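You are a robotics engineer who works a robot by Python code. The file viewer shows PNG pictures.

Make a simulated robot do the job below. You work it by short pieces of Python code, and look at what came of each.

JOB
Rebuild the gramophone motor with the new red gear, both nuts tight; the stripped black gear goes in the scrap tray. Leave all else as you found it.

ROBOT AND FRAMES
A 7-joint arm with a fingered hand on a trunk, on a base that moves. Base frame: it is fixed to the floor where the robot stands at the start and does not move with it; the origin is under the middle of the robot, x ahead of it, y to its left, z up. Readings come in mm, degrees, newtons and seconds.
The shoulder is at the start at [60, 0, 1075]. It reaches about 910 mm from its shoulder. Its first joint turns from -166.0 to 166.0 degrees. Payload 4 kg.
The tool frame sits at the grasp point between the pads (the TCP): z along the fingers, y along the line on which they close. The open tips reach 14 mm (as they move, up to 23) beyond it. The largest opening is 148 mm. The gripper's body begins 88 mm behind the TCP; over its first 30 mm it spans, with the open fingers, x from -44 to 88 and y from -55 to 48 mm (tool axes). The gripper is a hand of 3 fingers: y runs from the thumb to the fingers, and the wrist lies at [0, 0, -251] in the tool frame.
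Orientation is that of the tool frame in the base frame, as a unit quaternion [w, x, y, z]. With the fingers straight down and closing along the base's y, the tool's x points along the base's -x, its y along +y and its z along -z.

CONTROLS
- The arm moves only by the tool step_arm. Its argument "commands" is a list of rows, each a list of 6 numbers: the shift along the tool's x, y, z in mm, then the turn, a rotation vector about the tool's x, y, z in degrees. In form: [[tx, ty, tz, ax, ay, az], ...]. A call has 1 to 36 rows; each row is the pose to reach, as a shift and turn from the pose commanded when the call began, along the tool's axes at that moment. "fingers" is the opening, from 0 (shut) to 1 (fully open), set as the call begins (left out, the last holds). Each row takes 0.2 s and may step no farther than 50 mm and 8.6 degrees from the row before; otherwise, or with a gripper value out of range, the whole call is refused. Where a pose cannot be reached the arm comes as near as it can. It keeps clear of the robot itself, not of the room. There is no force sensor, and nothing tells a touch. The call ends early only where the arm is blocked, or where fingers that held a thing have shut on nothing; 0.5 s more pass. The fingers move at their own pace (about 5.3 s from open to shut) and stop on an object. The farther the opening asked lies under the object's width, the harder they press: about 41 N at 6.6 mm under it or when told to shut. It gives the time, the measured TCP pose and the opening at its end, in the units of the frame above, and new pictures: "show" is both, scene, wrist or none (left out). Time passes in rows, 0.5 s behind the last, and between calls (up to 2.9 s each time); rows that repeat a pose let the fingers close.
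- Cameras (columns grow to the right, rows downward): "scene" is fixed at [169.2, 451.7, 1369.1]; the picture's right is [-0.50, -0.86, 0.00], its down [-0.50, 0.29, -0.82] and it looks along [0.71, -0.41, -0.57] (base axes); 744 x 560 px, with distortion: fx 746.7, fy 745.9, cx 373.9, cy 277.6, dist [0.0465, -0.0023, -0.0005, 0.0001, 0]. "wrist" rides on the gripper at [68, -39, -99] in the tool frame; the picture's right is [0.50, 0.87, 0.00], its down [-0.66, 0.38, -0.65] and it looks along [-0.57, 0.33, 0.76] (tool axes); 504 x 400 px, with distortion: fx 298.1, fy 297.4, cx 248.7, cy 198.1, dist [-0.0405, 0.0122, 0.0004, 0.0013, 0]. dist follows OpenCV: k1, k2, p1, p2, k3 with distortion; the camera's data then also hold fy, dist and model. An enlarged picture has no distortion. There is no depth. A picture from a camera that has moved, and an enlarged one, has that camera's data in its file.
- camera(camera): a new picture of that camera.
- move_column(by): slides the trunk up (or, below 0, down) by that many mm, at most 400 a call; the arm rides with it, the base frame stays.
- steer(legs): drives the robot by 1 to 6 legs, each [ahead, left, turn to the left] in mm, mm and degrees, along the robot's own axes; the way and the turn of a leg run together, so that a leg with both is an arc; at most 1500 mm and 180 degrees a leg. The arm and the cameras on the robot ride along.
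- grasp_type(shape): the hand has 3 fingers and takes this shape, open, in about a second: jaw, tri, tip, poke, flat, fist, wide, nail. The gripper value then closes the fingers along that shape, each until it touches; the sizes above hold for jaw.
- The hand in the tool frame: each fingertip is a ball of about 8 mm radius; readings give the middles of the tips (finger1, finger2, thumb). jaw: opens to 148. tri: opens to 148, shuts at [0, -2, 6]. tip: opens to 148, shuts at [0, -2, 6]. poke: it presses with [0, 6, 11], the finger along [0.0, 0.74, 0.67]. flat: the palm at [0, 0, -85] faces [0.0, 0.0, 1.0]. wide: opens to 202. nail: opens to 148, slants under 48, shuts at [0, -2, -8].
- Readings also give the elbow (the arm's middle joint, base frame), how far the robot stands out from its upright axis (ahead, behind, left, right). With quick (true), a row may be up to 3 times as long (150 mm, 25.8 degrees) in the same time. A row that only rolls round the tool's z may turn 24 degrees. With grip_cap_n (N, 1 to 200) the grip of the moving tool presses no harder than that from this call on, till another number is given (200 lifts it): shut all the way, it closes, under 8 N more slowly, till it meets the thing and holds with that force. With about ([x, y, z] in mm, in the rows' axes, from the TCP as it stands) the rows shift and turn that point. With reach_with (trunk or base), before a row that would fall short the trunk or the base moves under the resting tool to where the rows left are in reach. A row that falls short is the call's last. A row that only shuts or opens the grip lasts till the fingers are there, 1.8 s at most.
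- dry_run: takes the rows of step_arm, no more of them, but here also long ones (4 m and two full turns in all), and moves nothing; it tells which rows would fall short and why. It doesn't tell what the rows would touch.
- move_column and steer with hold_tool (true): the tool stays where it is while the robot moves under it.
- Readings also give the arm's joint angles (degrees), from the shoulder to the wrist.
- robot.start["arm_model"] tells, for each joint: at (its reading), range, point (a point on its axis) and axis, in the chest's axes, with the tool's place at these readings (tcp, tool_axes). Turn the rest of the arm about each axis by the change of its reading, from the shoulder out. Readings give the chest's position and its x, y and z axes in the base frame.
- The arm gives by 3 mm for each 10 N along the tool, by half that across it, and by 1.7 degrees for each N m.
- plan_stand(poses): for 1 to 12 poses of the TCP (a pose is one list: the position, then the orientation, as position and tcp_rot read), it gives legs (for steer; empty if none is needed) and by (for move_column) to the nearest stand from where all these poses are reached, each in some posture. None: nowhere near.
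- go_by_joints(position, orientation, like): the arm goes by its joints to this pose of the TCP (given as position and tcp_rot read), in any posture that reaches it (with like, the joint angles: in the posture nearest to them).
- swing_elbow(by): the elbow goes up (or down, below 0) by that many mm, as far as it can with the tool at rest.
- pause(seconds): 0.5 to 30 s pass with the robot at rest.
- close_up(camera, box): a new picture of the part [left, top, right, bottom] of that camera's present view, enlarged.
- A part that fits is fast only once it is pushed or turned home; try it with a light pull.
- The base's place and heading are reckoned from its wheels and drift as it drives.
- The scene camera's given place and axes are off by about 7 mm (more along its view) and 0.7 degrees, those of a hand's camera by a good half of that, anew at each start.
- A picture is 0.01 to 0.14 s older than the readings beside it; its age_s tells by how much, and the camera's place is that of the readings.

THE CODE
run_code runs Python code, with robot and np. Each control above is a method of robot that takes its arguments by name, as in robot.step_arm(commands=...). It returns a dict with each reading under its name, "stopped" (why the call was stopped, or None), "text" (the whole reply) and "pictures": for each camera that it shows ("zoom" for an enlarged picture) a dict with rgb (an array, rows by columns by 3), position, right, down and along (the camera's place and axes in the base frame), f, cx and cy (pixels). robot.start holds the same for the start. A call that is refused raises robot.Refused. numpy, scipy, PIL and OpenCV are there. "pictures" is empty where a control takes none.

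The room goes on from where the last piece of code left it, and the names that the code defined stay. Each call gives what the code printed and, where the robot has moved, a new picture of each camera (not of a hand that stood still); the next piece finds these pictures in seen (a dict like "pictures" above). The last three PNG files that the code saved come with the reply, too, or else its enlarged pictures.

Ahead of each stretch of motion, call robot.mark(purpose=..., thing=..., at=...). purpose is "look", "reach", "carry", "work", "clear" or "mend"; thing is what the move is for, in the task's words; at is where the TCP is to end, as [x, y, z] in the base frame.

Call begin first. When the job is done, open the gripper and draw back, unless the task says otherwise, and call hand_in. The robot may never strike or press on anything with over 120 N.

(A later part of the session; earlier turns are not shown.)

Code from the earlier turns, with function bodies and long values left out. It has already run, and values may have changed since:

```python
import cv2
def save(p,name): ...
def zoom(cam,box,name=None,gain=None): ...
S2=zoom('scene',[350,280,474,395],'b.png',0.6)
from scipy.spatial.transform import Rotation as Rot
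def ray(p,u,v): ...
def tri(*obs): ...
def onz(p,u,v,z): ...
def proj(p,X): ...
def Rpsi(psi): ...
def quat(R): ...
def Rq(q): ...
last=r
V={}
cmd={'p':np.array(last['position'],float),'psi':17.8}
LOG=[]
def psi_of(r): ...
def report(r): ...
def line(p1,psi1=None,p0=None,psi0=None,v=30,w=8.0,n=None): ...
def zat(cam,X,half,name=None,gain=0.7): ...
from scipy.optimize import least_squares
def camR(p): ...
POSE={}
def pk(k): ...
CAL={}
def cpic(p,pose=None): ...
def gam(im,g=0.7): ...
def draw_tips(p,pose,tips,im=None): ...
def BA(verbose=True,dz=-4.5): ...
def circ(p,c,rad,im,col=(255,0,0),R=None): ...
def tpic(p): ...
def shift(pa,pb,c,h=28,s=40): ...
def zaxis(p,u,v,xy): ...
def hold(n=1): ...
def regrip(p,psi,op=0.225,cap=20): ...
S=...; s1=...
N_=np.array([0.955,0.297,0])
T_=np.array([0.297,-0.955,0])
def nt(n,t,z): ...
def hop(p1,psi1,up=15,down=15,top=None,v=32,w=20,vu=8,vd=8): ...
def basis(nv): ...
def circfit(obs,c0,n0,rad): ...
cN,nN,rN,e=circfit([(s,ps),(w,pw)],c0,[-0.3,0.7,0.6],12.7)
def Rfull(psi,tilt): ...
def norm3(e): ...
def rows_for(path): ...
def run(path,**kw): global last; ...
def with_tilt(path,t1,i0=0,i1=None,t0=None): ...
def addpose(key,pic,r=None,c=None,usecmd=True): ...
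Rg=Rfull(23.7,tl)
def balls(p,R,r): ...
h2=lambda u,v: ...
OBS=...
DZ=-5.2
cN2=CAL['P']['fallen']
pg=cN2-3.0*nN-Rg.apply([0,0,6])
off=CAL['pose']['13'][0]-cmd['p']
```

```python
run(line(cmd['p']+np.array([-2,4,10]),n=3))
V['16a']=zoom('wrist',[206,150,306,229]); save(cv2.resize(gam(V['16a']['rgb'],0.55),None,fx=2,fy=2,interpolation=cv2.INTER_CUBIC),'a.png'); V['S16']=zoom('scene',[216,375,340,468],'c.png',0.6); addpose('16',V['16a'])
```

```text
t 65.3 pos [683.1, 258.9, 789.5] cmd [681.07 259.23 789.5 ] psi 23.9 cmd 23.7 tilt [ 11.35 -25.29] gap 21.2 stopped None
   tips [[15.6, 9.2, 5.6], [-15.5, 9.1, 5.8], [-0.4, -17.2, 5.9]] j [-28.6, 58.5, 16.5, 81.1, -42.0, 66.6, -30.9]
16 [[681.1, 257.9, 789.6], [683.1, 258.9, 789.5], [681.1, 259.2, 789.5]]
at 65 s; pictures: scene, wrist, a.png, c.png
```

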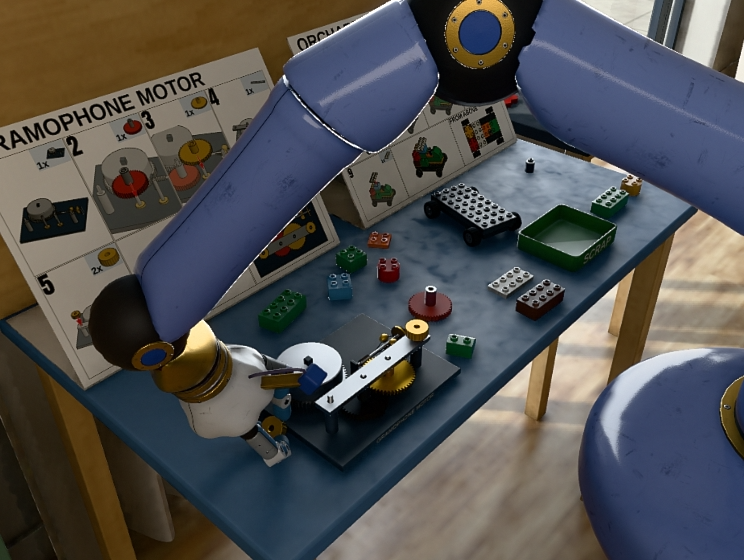

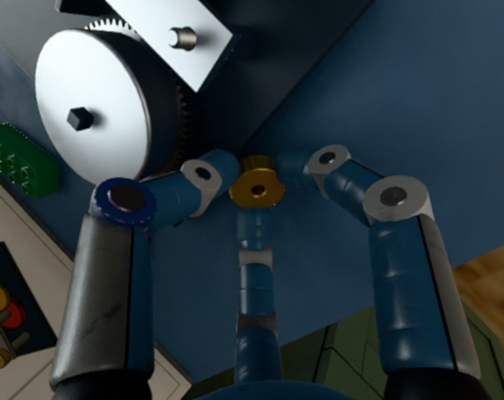

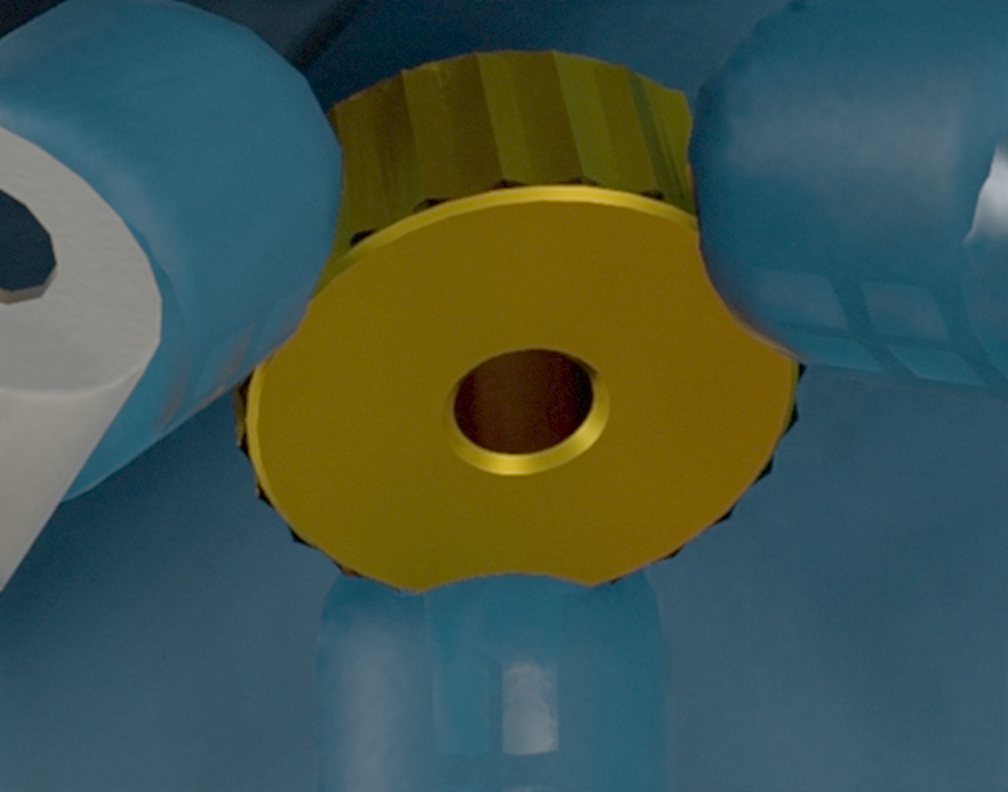

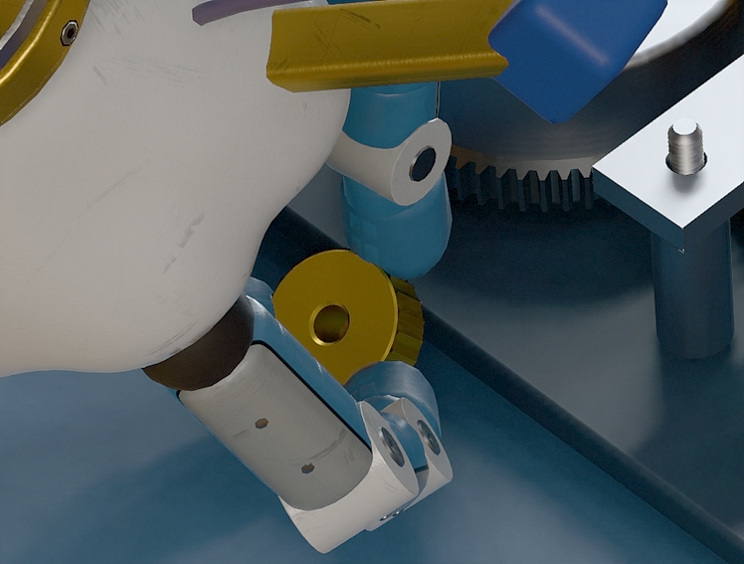

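```python
w=cpic(V['16a'],'16');s=cpic(V['S16'])
pw=[h2(*x) for x in[(330,281),(400,224),(470,196),(540,185),(620,192),(690,213),(797,385),(780,445),(735,505),(660,558),(380,585),(310,540),(262,482),(246,420)]]
ps=[(274,290),(290,265),(315,252),(340,250),(370,260),(391,290),(397,320),(390,352)]
c0,e=tri((w,*h2(526,410)),(s,329,324));print(c0,e)
c,nv,rr,e=circfit([(w,pw),(s,ps)],c0,nN,13);print(c,nv,rr,e)
p16,R16=POSE['16']; cT=R16.inv().apply(c-p16); nT=R16.inv().apply(nv); print('in tool',cT,nT,np.degrees(np.arccos(-nT[2])))
print('ball heights under top',(np.array(last['fingertips'])-cT)@nT)
```

```text
[682.87 258.63 785.21] [0.37, 0.37]
[683.47 258.69 783.92] [-0.27  0.56  0.78] 13.452748808129646 0.9565373795092569
in tool [-1.55  2.12  5.24] [ 0.02  0.16 -0.99] 9.43397923892534
ball heights under top [ 1.18  0.25 -3.76]
at 65 s; pictures: none, as the robot has not moved
```

```python
psiP=-52
nb=Rpsi(psiP).apply(nT); ax=np.cross(nb,[0,0,1.]); tlP=ax/np.linalg.norm(ax)*np.degrees(np.arcsin(np.linalg.norm(ax)))*0.9
ZT=759.4
tgt=nt(660,-78,ZT+15+2.8)
robot.mark(purpose='carry',thing='left nut',at=list(tgt))
path=with_tilt(hop(tgt,psiP,up=0,down=10,top=815,w=6.5,vd=4),tlP,0,-3)
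run(path)
V['17a']=zoom('wrist',[176,126,336,253],'a.png',0.6); V['S17']=zat('scene',tgt,62,'b.png',0.6); addpose('17',V['17a'])
```

```text
t 68.5 pos [608.4, 271.9, 777.1] cmd [607.13 270.51 777.2 ] psi -51.8 cmd -52.0 tilt [5.91 6.15] gap 21.3 stopped None
   tips [[15.6, 9.2, 5.6], [-15.9, 8.9, 5.8], [0.3, -16.7, 6.2]] j [-28.4, 41.3, 8.6, 114.8, -23.3, 17.1, 36.0]
17 [[607.4, 270.4, 776.6], [608.4, 271.9, 777.1], [607.1, 270.5, 777.2]]
at 69 s; pictures: scene, wrist, a.png, b.png
```

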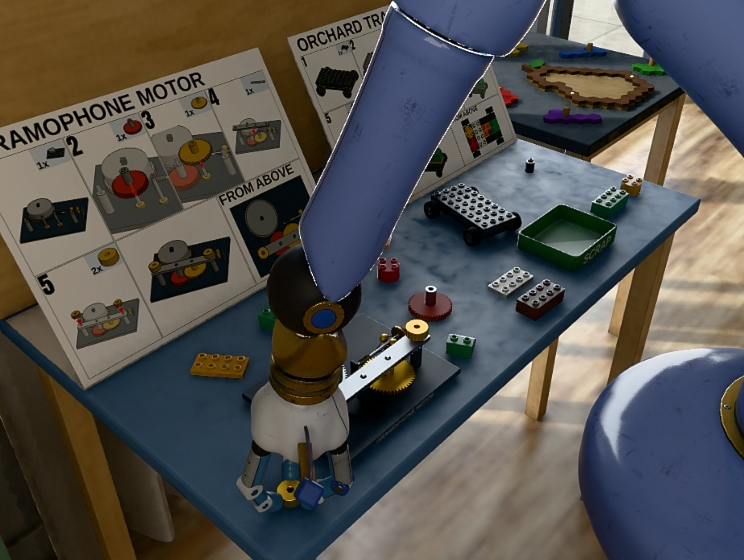

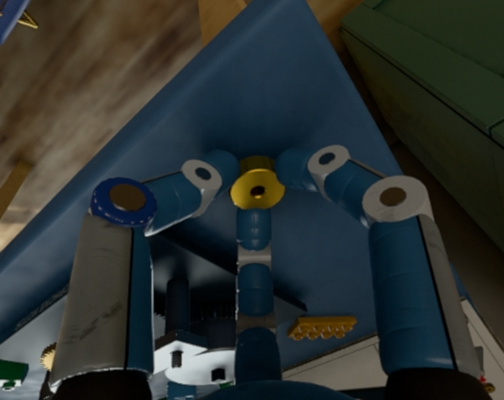

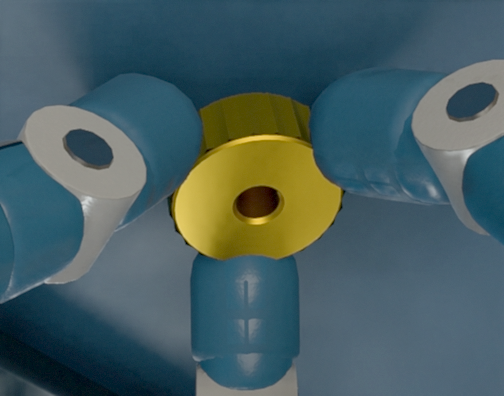

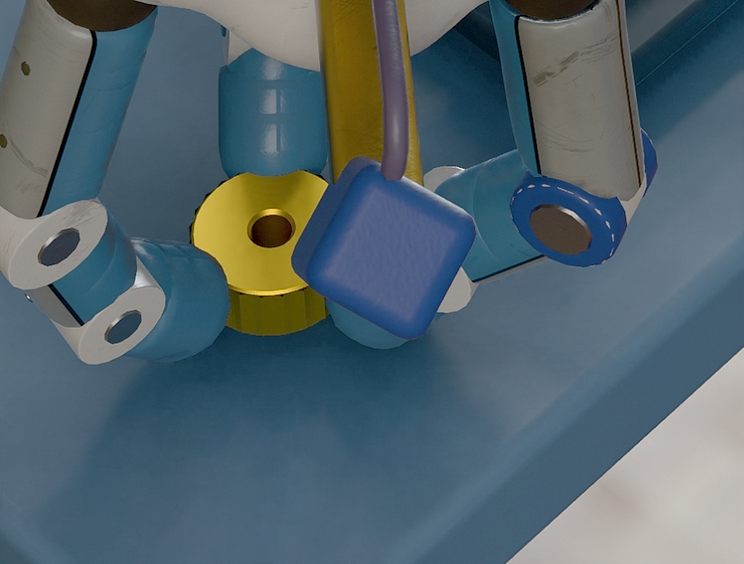

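```python
p17,R17=POSE['17']; print(zaxis(cpic(V['S17']),271,228,p17+R17.apply([0.5,0.9,2.7])))
robot.mark(purpose='clear',thing='left nut',at=list(tgt+[0,0,30]))
run(hold(1),fingers=0.24)
V['S18']=zat('scene',tgt,62,'b.png',0.6); print(shift(V['S17'],V['S18'],(271,228)))
V['18a']=zoom('wrist',[176,126,336,253],'a.png',0.6); addpose('18',V['18a'])
```

```text
[608.44 272.5  775.89]
t 70.0 pos [609.2, 272.9, 777.5] cmd [607.13 270.51 777.2 ] psi -51.8 cmd -52.0 tilt [5.91 6.15] gap 37.5 stopped None
   tips [[22.3, 12.3, 6.3], [-22.9, 12.8, 5.9], [-0.2, -24.4, 4.9]] j [-28.3, 41.3, 8.6, 114.6, -23.3, 17.2, 35.9]
(array([-8.95, -3.22]), 0.96)
18 [[609.7, 272.3, 776.7], [609.2, 272.9, 777.5], [607.1, 270.5, 777.2]]
at 70 s; pictures: scene, wrist, b.png, a.png
```

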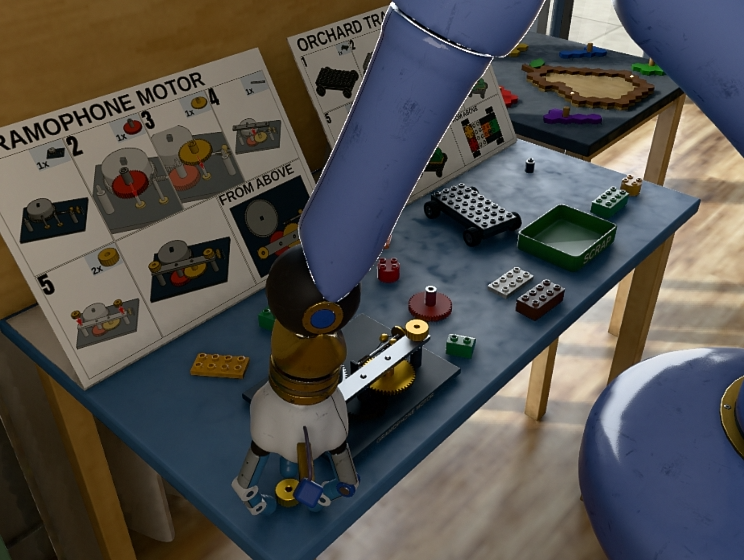

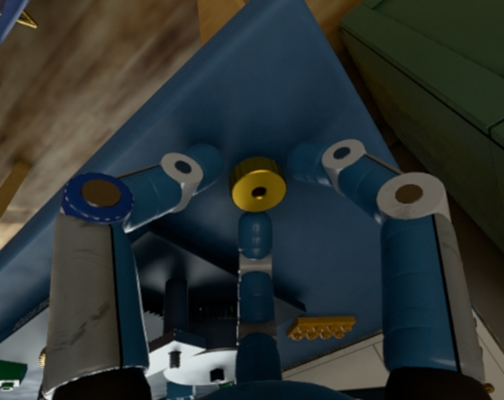

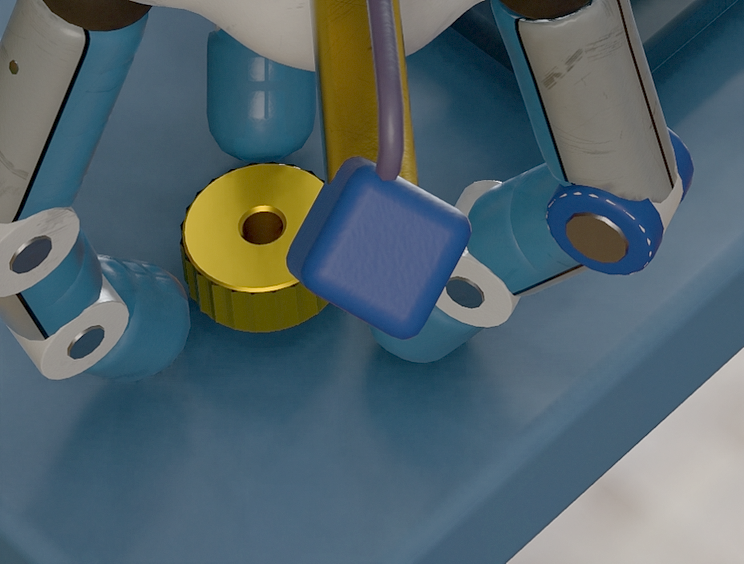

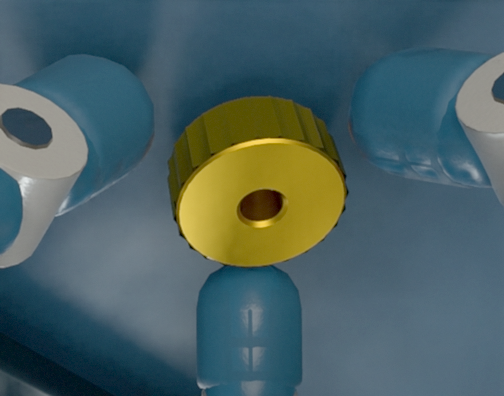

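```python
OBS+=[('parkA','S18',262.5,225),('parkA','18a',262,209)]
nr=CAL['P']['nutR'].copy(); print(nr)
tgt=nr+[-0.6,0,20]
path=with_tilt(hop(tgt,-245,up=24,down=10,top=905,w=8.3,vu=12,vd=10),np.zeros(3),2,12)
print(len(path),robot.dry_run(commands=rows_for(path))['text'])
print(np.array([e[0] for e in path])[:14])
robot.mark(purpose='reach',thing='right nut',at=list(nr+[0,0,1.5]))
run(path)
V['19a']=zoom('wrist',[176,106,336,233],'a.png',0.6); V['S19']=zoom('scene',[350,290,474,383],'b.png',0.7); addpose('19',V['19a']); V['19b']=zoom('wrist',[0,0,504,400])
V['S19b']=zat('scene',[608,272,774],62,'c.png',0.6)
print(proj(cpic(V['19a'],'19'),nr))
```

```text
[701.36  65.07 829.47]
27 every row is in reach
fingertips at the last pose, as now bent (base frame): [[699.0, 40.0, 843.0], [680.0, 80.0, 843.0], [724.0, 76.0, 844.0]]
[[607.13 270.51 789.2 ]
 [607.13 270.51 801.2 ]
 [607.26 270.24 807.59]
 [607.73 269.2  815.08]
 [608.73 267.   823.47]
 [610.43 263.28 832.4 ]
 [612.93 257.79 841.43]
 [616.25 250.52 850.11]
 [620.31 241.6  858.1 ]
 [625.01 231.29 865.21]
 [630.21 219.87 871.34]
 [635.8  207.6  876.5 ]
 [641.66 194.75 880.68]
 [647.69 181.52 883.93]]
t 75.8 pos [699.8, 65.3, 846.9] cmd [700.76  65.07 849.47] psi 115.1 cmd -245.0 tilt [-0.03 -0.25] gap 36.4 stopped None
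   tips [[22.3, 12.3, 6.3], [-22.9, 12.8, 5.9], [-0.1, -26.1, 5.8]] j [-30.2, 32.1, -30.0, 119.2, 27.1, 35.5, 154.2]
19 [[701.4, 66.4, 847.7], [699.8, 65.3, 846.9], [700.8, 65.1, 849.5]]
[[249.09 197.85]]
at 76 s; pictures: scene, wrist, a.png, b.png, c.png
```

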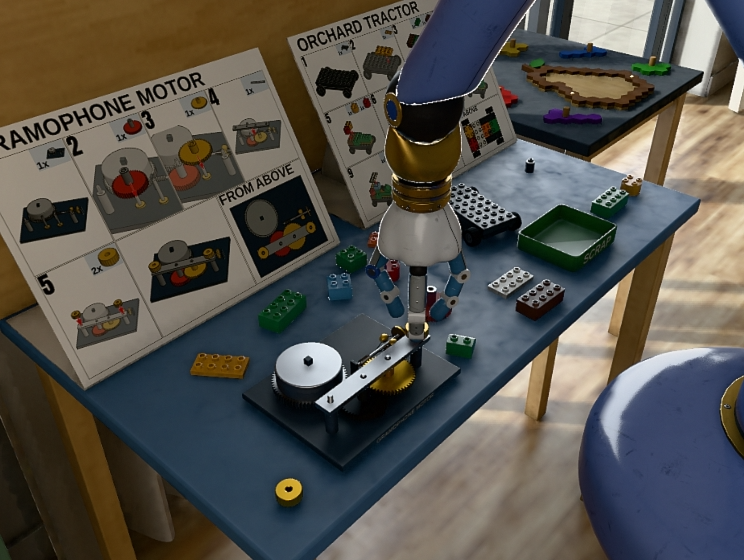

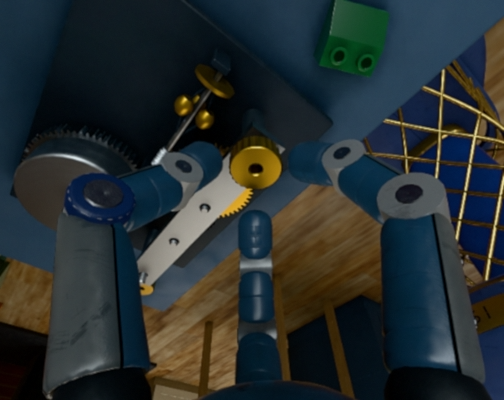

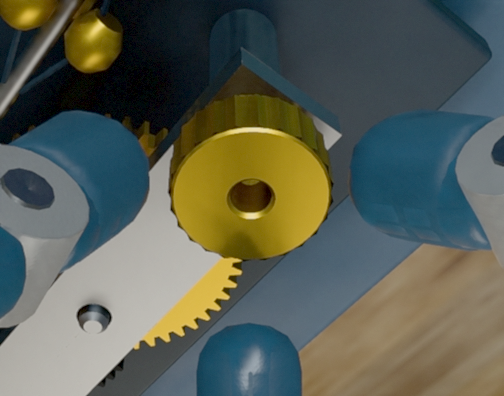

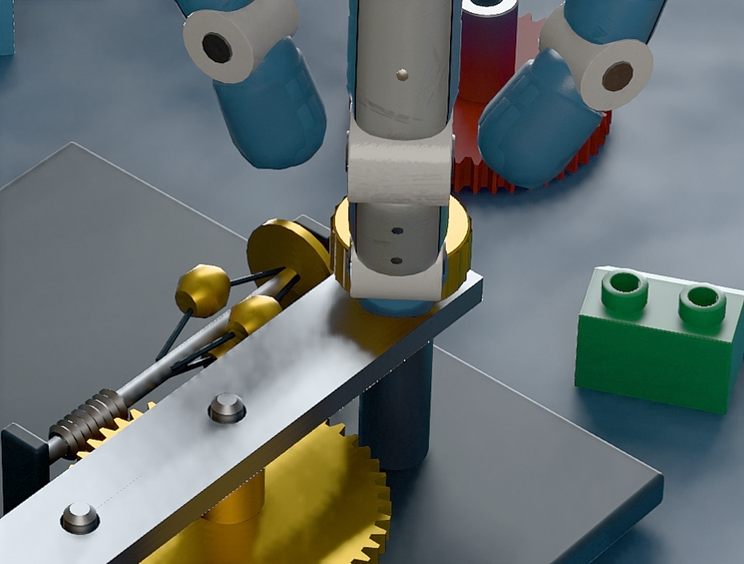

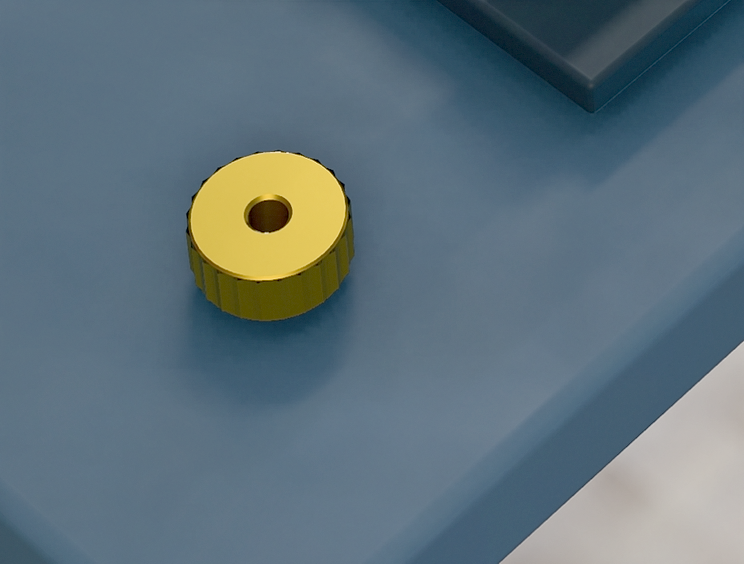

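```python
OBS+=[('nutR','19a',251,199),('sh2','19a',92.5,326),('bNR','19a',341.5,135),('pNR','19a',492,55),('parkA','S19b',268.5,214)]
BA(False,DZ); nr=CAL['P']['nutR'].copy(); p19=CAL['pose']['19'][0]; print(nr,p19,p19-cmd['p'],CAL['P']['parkA'],CAL['P']['nutL'])
xyR=(nr-(p19-cmd['p']))[:2]
run(line([xyR[0],xyR[1],831.3],n=3),fingers=0.225)
V['20a']=zoom('wrist',[176,126,336,253],'a.png',0.7); addpose('20',V['20a'])
run(hold(1),fingers=0,grip_cap_n=35)
V['21a']=zoom('wrist',[176,126,336,253],'b.png',0.7); addpose('21',V['21a'])
robot.mark(purpose='work',thing='right nut',at=[xyR[0],xyR[1],836])
run(line([xyR[0],xyR[1],832.0],145,w=22.5)); turnsR=390/360
S=zoom('scene',[350,280,474,395],'c.png',0.7); kR=-(proj(cpic(S2),nr+[0,0,1])-proj(cpic(S2),nr))[0][1]
s1=shift(S2,S,(396,228),20); print(s1,kR,-s1[0][1]/kR,turnsR)
```

```text
[701.24  65.02 829.55] [700.71  65.7  847.82] [-0.05  0.63 -1.65] [610.04 273.28 775.59] [659.95 198.92 829.55]
t 76.9 pos [702.0, 65.8, 829.6] cmd [701.29  64.38 831.3 ] psi 115.2 cmd -245.0 tilt [ 0.04 -0.16] gap 32.8 stopped None
   tips [[21.0, 12.7, 5.8], [-20.3, 12.2, 4.7], [0.1, -24.6, 5.4]] j [-28.2, 34.6, -28.1, 119.1, 29.3, 33.1, 152.0]
20 [[702.2, 62.7, 827.9], [702.0, 65.8, 829.6], [701.3, 64.4, 831.3]]
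t 78.4 pos [703.0, 65.5, 828.4] cmd [701.29  64.38 831.3 ] psi 115.2 cmd -245.0 tilt [-0.06 -0.1 ] gap 21.0 stopped None
   tips [[14.8, 8.6, 4.4], [-15.0, 10.1, 4.1], [0.0, -16.3, 4.4]] j [-28.1, 34.7, -28.0, 119.0, 29.3, 33.0, 151.9]
21 [[703.1, 65.8, 827.3], [703.0, 65.5, 828.4], [701.3, 64.4, 831.3]]
t 81.1 pos [700.5, 66.7, 833.2] cmd [701.29  64.38 832.  ] psi -38.5 cmd 145.0 tilt [ 0.11 -0.04] gap 0.3 stopped stopped in row 10: the held thing left the tool; the commanded pose is now the measured one
   tips [[14.0, 3.4, 8.8], [4.6, 4.1, 1.9], [-0.2, -7.2, 7.3]] j [14.3, 32.6, 22.8, 119.3, -23.0, 32.2, -8.6]
clock: 81.1
position: [700.5, 66.7, 833.2]
tcp_rot: [0.001, 0.33, 0.944, 0.0]
finger_gap: 0.3
shape: jaw
fingertips: [[14.0, 3.4, 8.8], [4.6, 4.1, 1.9], [-0.2, -7.2, 7.3]]
joint angles: [14.3, 32.6, 22.8, 119.3, -23.0, 32.2, -8.6]
elbow: [541.3, -60.1, 1342.0]
joints allow a turn about the tool's z of: [250.0, -200.0]
trunk travel left (down, up): [-509.0, 81.0]
robot x, y, heading: [277.2, -104.4, 17.7]
stands out: [511.0, 330.0, 327.0, 304.0]
chest position: [276.2, -105.3, 1074.2]
chest axes: [[0.9521, 0.3059, 0.0005], [-0.3059, 0.9521, -0.0001], [-0.0006, 0.0, 1.0]]
stopped in row 10: the held thing left the tool; the commanded pose is now the measured one
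Traceback (most recent call last):
  File "code40", line 9, in <module>
    run(line([xyR[0],xyR[1],832.0],145,w=22.5)); turnsR=390/360
    ~~~^^^^^^^^^^^^^^^^^^^^^^^^^^^^^^^^^^^^^^^^
  File "code30", line 27, in run
    if r['stopped']: print(r['text']); raise RuntimeError('stopped')
                                       ^^^^^^^^^^^^^^^^^^^^^^^^^^^^^
RuntimeError: stopped
at 81 s; pictures: scene, wrist, a.png, b.png
```

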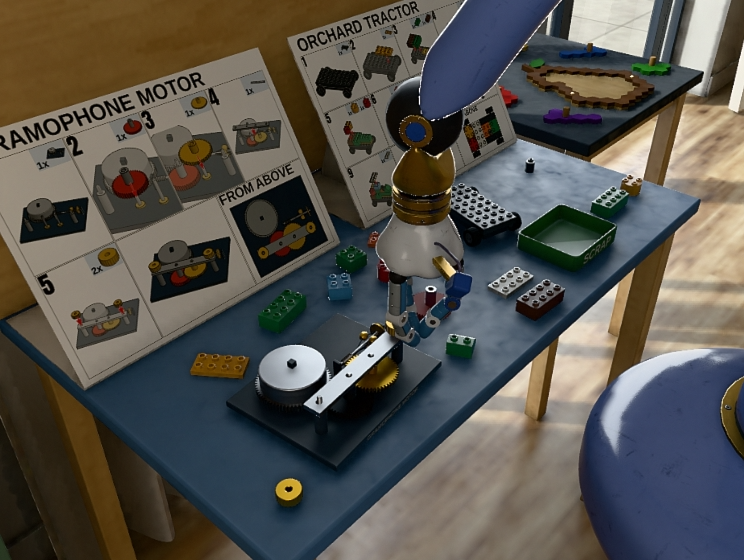

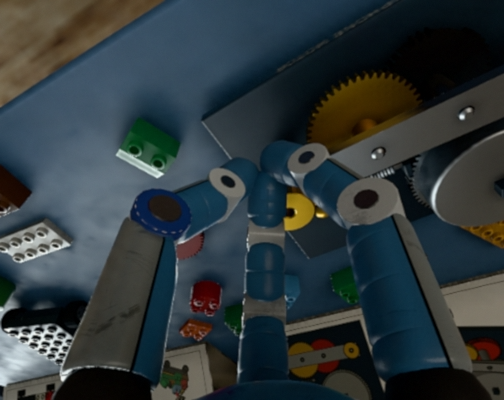

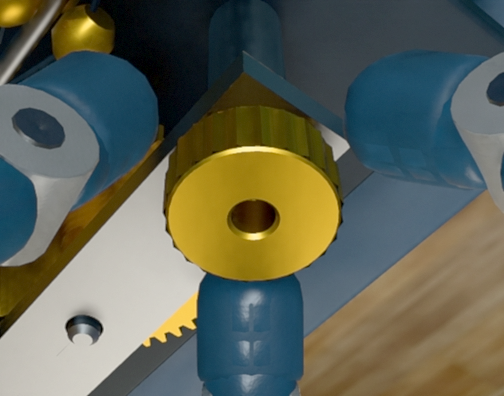

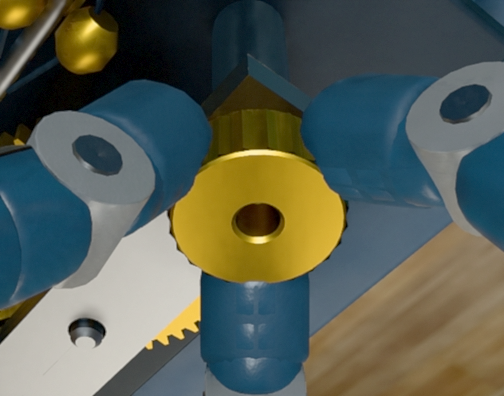

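```python
cmd['p']=np.array(last['position']);cmd['psi']=-38.5
addpose('22',seen['wrist'],usecmd=False)
V['S22']=zoom('scene',[215,290,465,480],'a.png',0.7)
V['S22b']=zoom('scene',[340,290,464,383],'b.png',0.7)
V['22a']=zoom('wrist',[190,50,504,300],'c.png',0.7)
```

```text
22 [[700.6, 65.7, 832.2], [700.5, 66.7, 833.2]]
at 81 s; pictures: a.png, b.png, c.png
```

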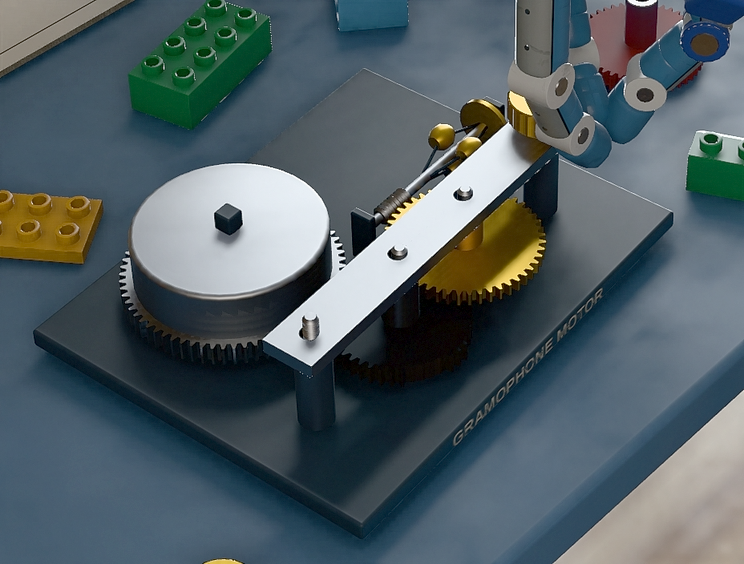

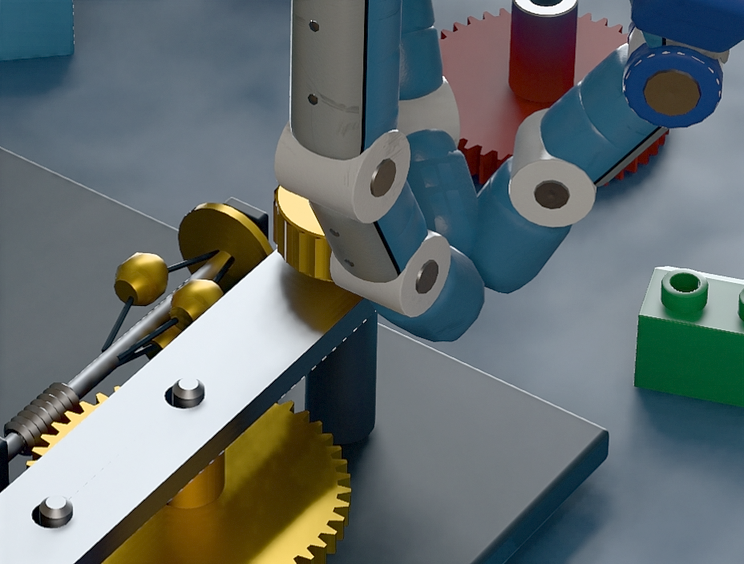

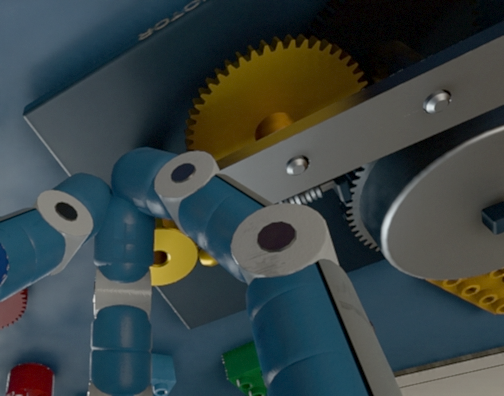

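```python
M0={k:v.copy() for k,v in CAL['P'].items()}
def motorfit(obs,x0=(0,0,0)):
    c0=(M0['pNL']+M0['pFR'])/2
    def T(x,P): return Rot.from_euler('z',x[2],degrees=True).apply(P-c0)+c0+[x[0],x[1],0]
    s=least_squares(lambda x:np.concatenate([proj(p,T(x,M0[n]))[0]-[u,v] for n,p,u,v in obs]),x0)
    print('motor shift',s.x,'res',s.fun.round(1)); return {k:T(s.x,v) for k,v in M0.items()}
s=cpic(V['S22']);sb=cpic(V['S22b'])
M=motorfit([('studL',s,310,318.5),('barrel',s,227.5,211),('sh1',sb,55,503),('sh2',sb,188,385),('pNR',sb,608,431),('pFL',s,34,332),('pFR',s,364,68),('pNL',s,360,525)])
for k in ('nutL','nutR','sh1','sh2','pNL','pFL','pNR','pFR'): print(k,M0[k],M[k],M[k]@N_,M[k]@T_)
p,R=POSE['22']; print('nut in tool',R.inv().apply(M['nutR']-p))
print('nut in tool before',onz(tpic(V['20a']),253,219.5,0),onz(tpic(V['21a']),258,223.5,0),onz(tpic(V['21a']),258,223.5,-1))
```

```text
motor shift [10.14 16.16  5.72] res [-0.9 -2.1 -0.1  0.4  0.9  1.  -0.3  0.  -0.1 -0.5 -1.1 -1.6  0.2  0.7  0.9  1.4]
nutL [659.95 198.92 829.55] [664.71 209.4  829.55] 696.9843477677937 -2.557034909755114
nutR [701.24  65.02 829.55] [719.14  80.28 829.55] 710.6258437386518 136.91575860852254
sh1 [674.64 150.92 817.08] [684.11 163.1  817.08] 701.7648217220545 47.41624727754751
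sh2 [686.53 112.82 817.15] [699.74 126.38 817.15] 705.7885800157758 87.12956596462725
pNL [609.06 213.91 771.9 ] [612.57 219.25 771.9 ] 650.122376842328 -27.445000341241265
pFL [761.16 260.52 771.92] [759.27 280.78 771.92] 808.4921471799512 -42.6452007519857
pNR [667.66  23.77 771.91] [689.84  35.89 771.91] 669.4534519008745 170.60377602703724
pFR [819.12  70.61 771.92] [835.87  97.6  771.92] 827.2462455407422 155.0477656631362
nut in tool [-5.75 22.61  3.19]
nut in tool before [-1.09  0.75 -0.  ] [-1.39  1.81  0.  ] [-0.67  1.33 -1.  ]
at 81 s; pictures: none, as the robot has not moved
```

```python
nr=M['nutR'].copy()
robot.mark(purpose='mend',thing='right nut',at=list(nr+[0,0,3]))
run(line(cmd['p']+[-1.5,-2,19],n=2))
run(hop(nr+[0,0,20],-185,up=0,down=0,top=858,w=8.4),fingers=0.235)
V['23a']=zoom('wrist',[176,106,336,233],'a.png',0.6); V['S23']=zoom('scene',[340,290,464,383],'b.png',0.7); addpose('23',V['23a']); V['23b']=zoom('wrist',[0,0,504,400])
print(proj(cpic(V['23a'],'23'),nr),proj(cpic(V['S23']),nr),shift(V['S22b'],V['S23'],(600,435),30))
```

```text
t 82.2 pos [700.0, 63.9, 850.9] cmd [699.   64.7 852.2] psi -39.3 cmd -38.5 tilt [ 0.11 -0.04] gap 0.3 stopped None
   tips [[13.1, -1.3, 5.9], [2.8, 6.1, 0.2], [0.4, -4.9, 5.8]] j [15.6, 29.9, 24.0, 119.6, -21.1, 34.4, -9.7]
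t 86.3 pos [721.6, 80.2, 848.7] cmd [719.14  80.28 849.55] psi 174.2 cmd -185.0 tilt [ 0.1  -0.35] gap 35.5 stopped None
   tips [[22.1, 12.9, 6.3], [-22.3, 12.7, 6.4], [0.4, -26.2, 5.4]] j [-15.4, 31.7, -12.0, 113.7, 10.3, 35.6, 110.6]
23 [[722.4, 78.1, 848.4], [721.6, 80.2, 848.7], [719.1, 80.3, 849.6]]
[[239.68 206.33]] [[343.21 196.74]] (array([-0.  ,  0.01]), 1.0)
at 86 s; pictures: scene, wrist, a.png, b.png
```

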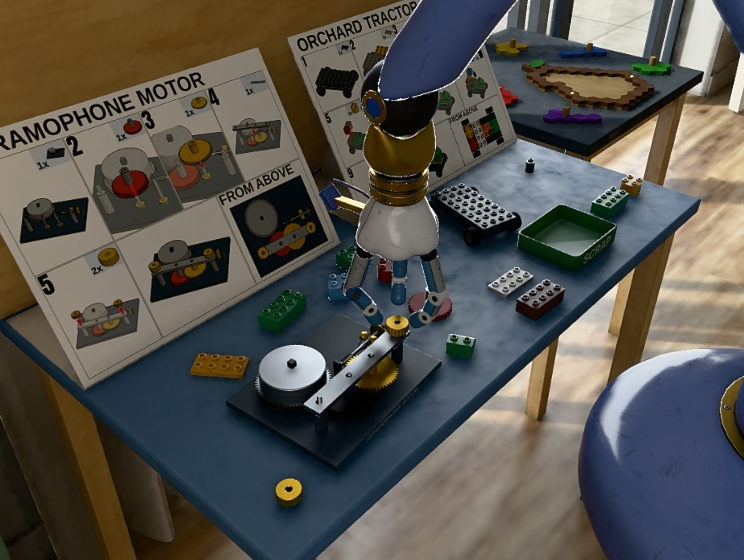

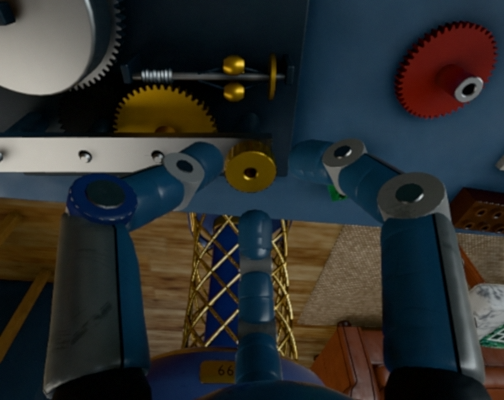

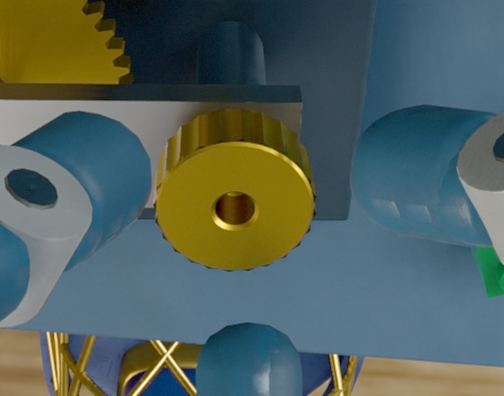

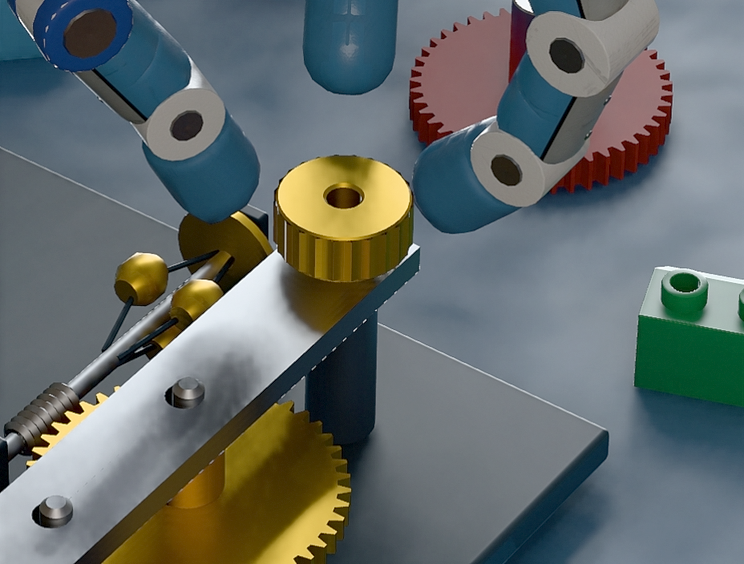

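```python
def locate(key,obs,sp=0.6):
    """refine hand pose from known points: obs=(X,pic,u,v)"""
    p0,R0=POSE[key]
    def res(x):
        ps=(p0+x[:3],Rot.from_rotvec(x[3:],degrees=True)*R0)
        return np.concatenate([x[:3]/sp,x[3:]/0.1]+[proj(cpic(p,ps),X)[0]-[u,v] for X,p,u,v in obs])
    s=least_squares(res,np.zeros(6)); POSE[key]=(p0+s.x[:3],Rot.from_rotvec(s.x[3:],degrees=True)*R0)
    print('locate',key,POSE[key][0],'corr',s.x,'res',s.fun[6:].round(1),'off',POSE[key][0]-cmd['p']); return POSE[key]
addpose('23',V['23a'],usecmd=False)
nr=zaxis(cpic(V['S23']),343.5,195.5,M['nutR']); print(nr)
p,R=locate('23',[(nr,V['23a'],235,211.5),(M['pNR'],V['23a'],348,218)])
off=p-cmd['p']; tg=nr+[0,0,2.6]-off
robot.mark(purpose='reach',thing='right nut',at=list(nr+[0,0,2.6]))
run(line(tg,-205,n=3),fingers=0.22)
V['24a']=zoom('wrist',[176,126,336,253],'a.png',0.7); addpose('24',V['24a'],usecmd=False); V['S24']=zoom('scene',[340,290,464,383],'b.png',0.7)
print(proj(tpic(V['24a']),[[0,0,2.6],[0,0,1.6]]))
```

```text
23 [[722.2, 78.3, 848.5], [721.6, 80.2, 848.7]]
[719.12  80.24 829.86]
locate 23 [721.79  79.08 848.57] corr [-0.13 -0.17 -0.01  0.01  0.03 -0.03] res [ 0.5 -0.2 -0.7  0.4] off [ 2.64 -1.21 -0.98]
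t 87.5 pos [716.5, 79.6, 832.6] cmd [716.47  81.44 833.44] psi 154.3 cmd -205.0 tilt [-0.05 -0.22] gap 31.7 stopped None
   tips [[21.5, 12.4, 6.5], [-21.1, 12.1, 6.6], [-0.5, -23.5, 5.9]] j [-19.2, 34.1, -16.3, 114.6, 16.1, 33.7, 125.6]
24 [[717.6, 79.4, 831.8], [716.5, 79.6, 832.6]]
[[251.95 201.57]
 [252.12 205.83]]
at 88 s; pictures: scene, wrist, a.png, b.png
```

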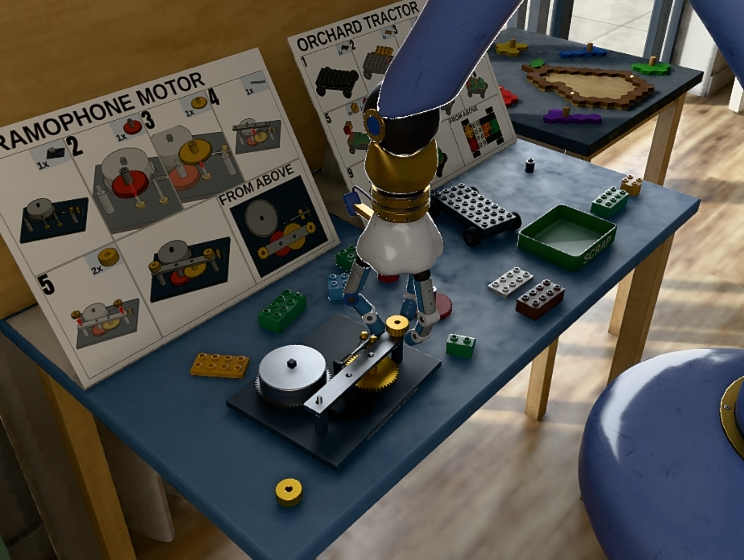

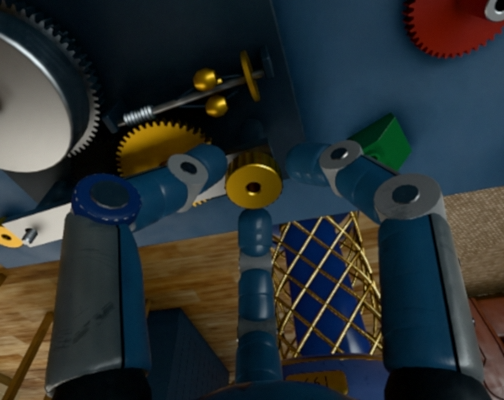

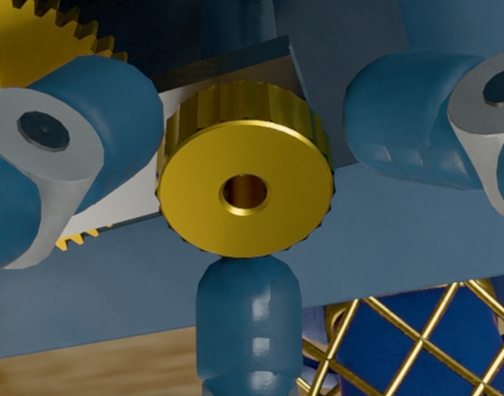

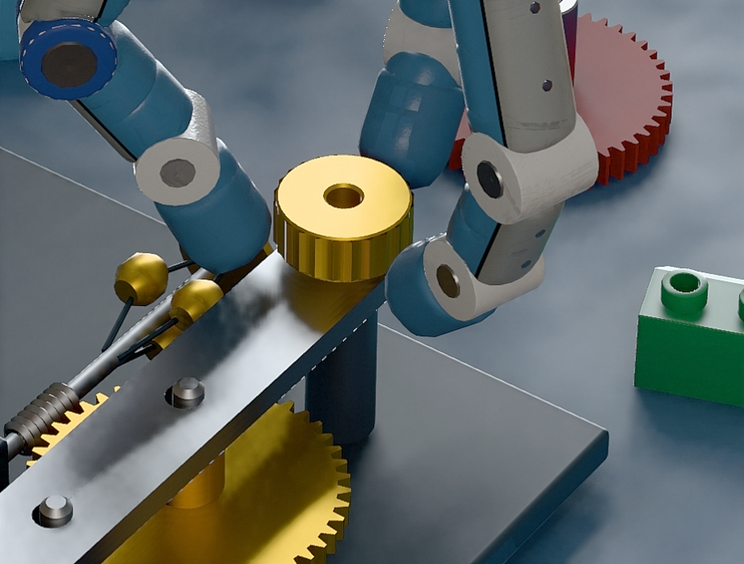

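```python
p,R=locate('24',[(nr,V['24a'],244,195)])
cmd['p']=cmd['p']+[1.2,-1.3,-1.0]; cmd['psi']-=0.7; iL=len(LOG)
run(line([nr[0],nr[1],cmd['p'][2]],n=1))
run(hold(1),fingers=0,grip_cap_n=8)
V['25a']=zoom('wrist',[176,126,336,253],'a.png',0.7); addpose('25',V['25a'],usecmd=False)
robot.mark(purpose='work',thing='right nut',at=list(nr+[0,0,7]))
run(line(cmd['p']+[0,0,0.4],-65,w=16))
V['26a']=zoom('wrist',[176,126,336,253],'b.png',0.7); addpose('26',V['26a'],usecmd=False)
S=zoom('scene',[340,290,464,383],'c.png',0.7); kR=-(proj(cpic(S),nr+[0,0,1])-proj(cpic(S),nr))[0][1]
print(kR,shift(V['S23'],S,(344,196),22),'motor',shift(V['S23'],S,(600,435),30))
```

```text
locate 24 [717.46  78.93 831.92] corr [ 0.4  -0.58 -0.27 -0.   -0.   -0.  ] res [ 0.3 -0.2] off [ 0.99 -2.51 -1.52]
t 88.0 pos [718.0, 79.4, 831.4] cmd [719.12  80.24 832.44] psi 154.3 cmd -205.7 tilt [-0.05 -0.22] gap 31.7 stopped None
   tips [[21.5, 12.4, 6.5], [-21.1, 12.1, 6.6], [-0.5, -23.5, 5.9]] j [-19.2, 34.3, -16.3, 114.2, 16.1, 33.8, 125.5]
t 89.0 pos [717.7, 79.4, 830.9] cmd [719.12  80.24 832.44] psi 154.3 cmd -205.7 tilt [-0.05 -0.22] gap 22.1 stopped None
   tips [[14.5, 8.1, 6.9], [-15.9, 9.3, 5.9], [-0.4, -19.2, 5.0]] j [-19.2, 34.3, -16.2, 114.3, 16.2, 33.8, 125.5]
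25 [[718.6, 79.9, 830.0], [717.7, 79.4, 830.9]]
t 91.2 pos [719.1, 80.7, 833.0] cmd [719.12  80.24 832.84] psi -65.0 cmd -65.0 tilt [ 0.19 -0.12] gap 20.7 stopped None
   tips [[14.5, 8.1, 6.9], [-15.9, 9.3, 5.9], [-0.4, -19.2, 5.0]] j [9.7, 34.6, 19.0, 114.3, -19.5, 34.1, 15.3]
26 [[719.2, 80.4, 830.6], [719.1, 80.7, 833.0]]
4.0824454685356955 (array([ 0.1, -1.4]), 0.96) motor (array([-0.,  0.]), 1.0)
at 91 s; pictures: scene, wrist, a.png, b.png, c.png
```

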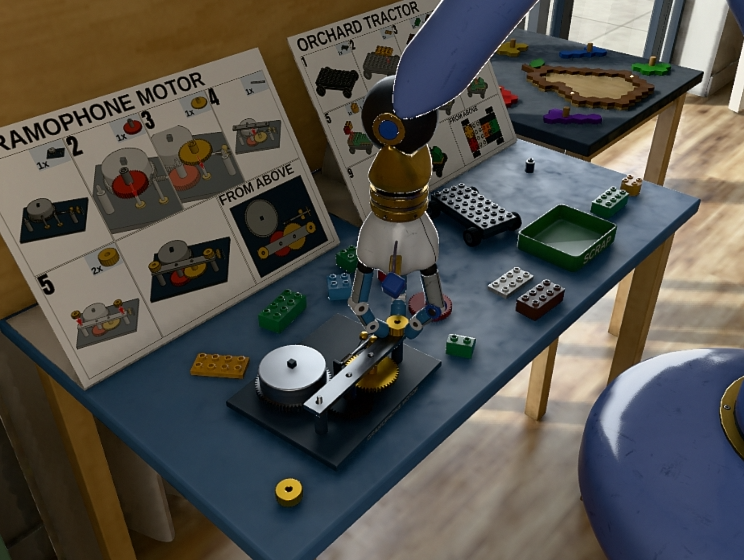

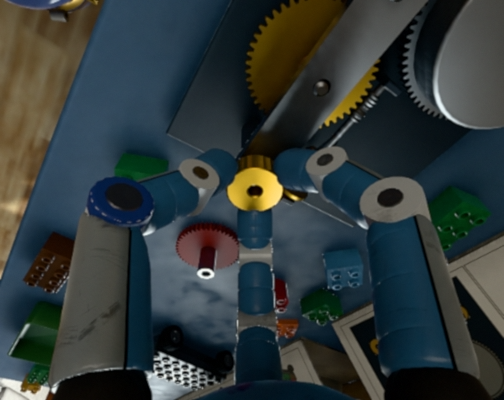

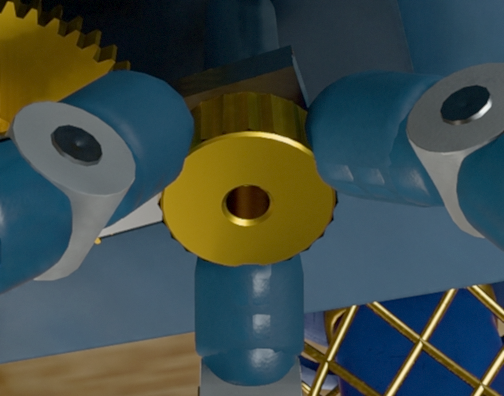

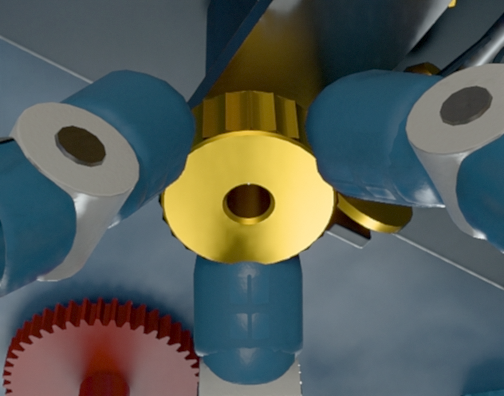

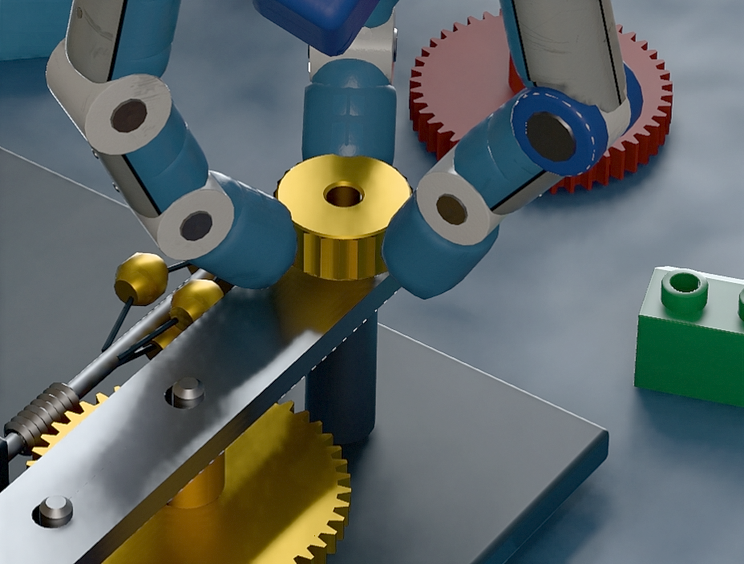

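```python
V['26b']=zoom('wrist',[160,210,260,289],'c.png',0.7)
def report(r):
    R=Rq(r['tcp_rot']); e=(R*Rfull(cmd['psi'],cmd['tilt']).inv()).as_rotvec(degrees=True)
    print('t',r['clock'],'cmd',cmd['p'],'%.1f'%cmd['psi'],'err',np.array(r['position'])-cmd['p'],e,'gap',r['finger_gap'],'tips',r['fingertips'],'j7',r['joint angles'][6],r['stopped'] or '')
def hold(n=1): return [(cmd['p'].copy(),cmd['psi'])]*n
def measR(name=None):
    S=zoom('scene',[340,290,464,383],name,0.7); a=shift(V['S23'],S,(342,196),20); m=shift(V['S23'],S,(600,435),30)
    rise=0.3-a[0][1]/kR; print('  nut',a,'rise %.2f'%rise,'motor',m); return rise,a,m
run(line(cmd['p']+[0,0,0.6],143,w=19)); turnsR=0.3+(143+205.7)/360
rise,a,m=measR('a.png'); print(turnsR)
ok=a[1]>0.8 and np.abs(m[0]).max()<2 and abs(rise-turnsR)<0.25
while ok and turnsR<3:
    z=829.55+turnsR+2.3
    regrip([nr[0],nr[1],z],-217,op=0.22,cap=8)
    run(line([nr[0],nr[1],z+1.2],143,w=20)); turnsR+=1
    rise,a,m=measR('a.png'); print(turnsR)
    ok=a[1]>0.8 and np.abs(m[0]).max()<2 and abs(rise-turnsR)<0.25
Wn=zoom('wrist',[176,126,336,253],'b.png',0.7)
```

```text
t 93.9 cmd [719.12  80.24 833.44] 143.0 err [ 0.38  0.16 -0.54] [-0.22 -0.29 -0.2 ] gap 21.2 tips [[15.5, 8.7, 6.3], [-15.9, 9.3, 5.9], [0.8, -18.3, 6.3]] j7 -160.2 
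  nut (array([-0.01, -4.01]), 0.92) rise 1.28 motor (array([-0., -0.]), 1.0)
1.2686111111111111
t 95.1 cmd [719.12  80.24 833.44] 143.0 err [ 0.38  0.26 -0.34] [-0.33 -0.25 -0.2 ] gap 30.9 tips [[19.8, 12.0, 5.8], [-21.0, 12.4, 6.3], [-0.1, -24.2, 6.8]] j7 -160.1 
t 98.7 cmd [719.12  80.24 833.12] -217.0 err [-0.32 -2.14  0.18] [ 0.11 -0.04 -0.45] gap 31.0 tips [[21.1, 12.0, 6.3], [-21.0, 12.4, 6.3], [-0.1, -24.2, 6.8]] j7 133.3 
t 99.7 cmd [719.12  80.24 833.12] -217.0 err [-0.32 -2.14 -0.22] [ 0.22 -0.07 -0.09] gap 20.2 tips [[14.1, 8.9, 5.8], [-16.0, 8.7, 6.3], [0.3, -19.1, 6.6]] j7 133.1 
t 103.8 cmd [719.12  80.24 834.32] 143.0 err [ 2.38  0.36 -0.62] [-0.47  0.04  0.06] gap 20.4 tips [[14.1, 8.9, 5.8], [-16.0, 8.7, 6.3], [0.5, -18.7, 5.6]] j7 -160.7 
  nut (array([-0.05, -8.04]), 0.92) rise 2.27 motor (array([-0.  , -0.01]), 1.0)
2.2686111111111114
t 105.0 cmd [719.12  80.24 834.32] 143.0 err [ 0.68 -0.24 -0.42] [-0.25 -0.04 -0.09] gap 31.7 tips [[20.7, 12.8, 5.9], [-21.0, 12.5, 6.6], [0.2, -23.7, 5.6]] j7 -160.6 
t 108.6 cmd [719.12  80.24 834.12] -217.0 err [ 0.58 -0.64 -0.62] [ 0.22 -0.07 -0.2 ] gap 32.4 tips [[20.7, 12.8, 5.9], [-22.7, 12.1, 6.2], [0.2, -23.7, 5.6]] j7 135.2 
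t 109.7 cmd [719.12  80.24 834.12] -217.0 err [ 1.48 -0.74 -0.72] [ 0.07 -0.14 -0.2 ] gap 21.6 tips [[14.4, 8.6, 6.1], [-17.0, 8.7, 4.7], [0.4, -17.1, 5.8]] j7 135.1 
t 113.9 cmd [719.12  80.24 835.32] 143.0 err [ 0.18 -0.14  0.18] [-0.07 -0.22 -0.2 ] gap 21.5 tips [[14.4, 8.6, 6.1], [-16.8, 9.5, 6.5], [0.4, -17.1, 5.8]] j7 -160.4 
  nut (array([  0.01, -12.15]), 0.92) rise 3.28 motor (array([ 0.  , -0.02]), 1.0)
3.2686111111111114
at 114 s; pictures: scene, wrist, c.png, a.png, b.png
```

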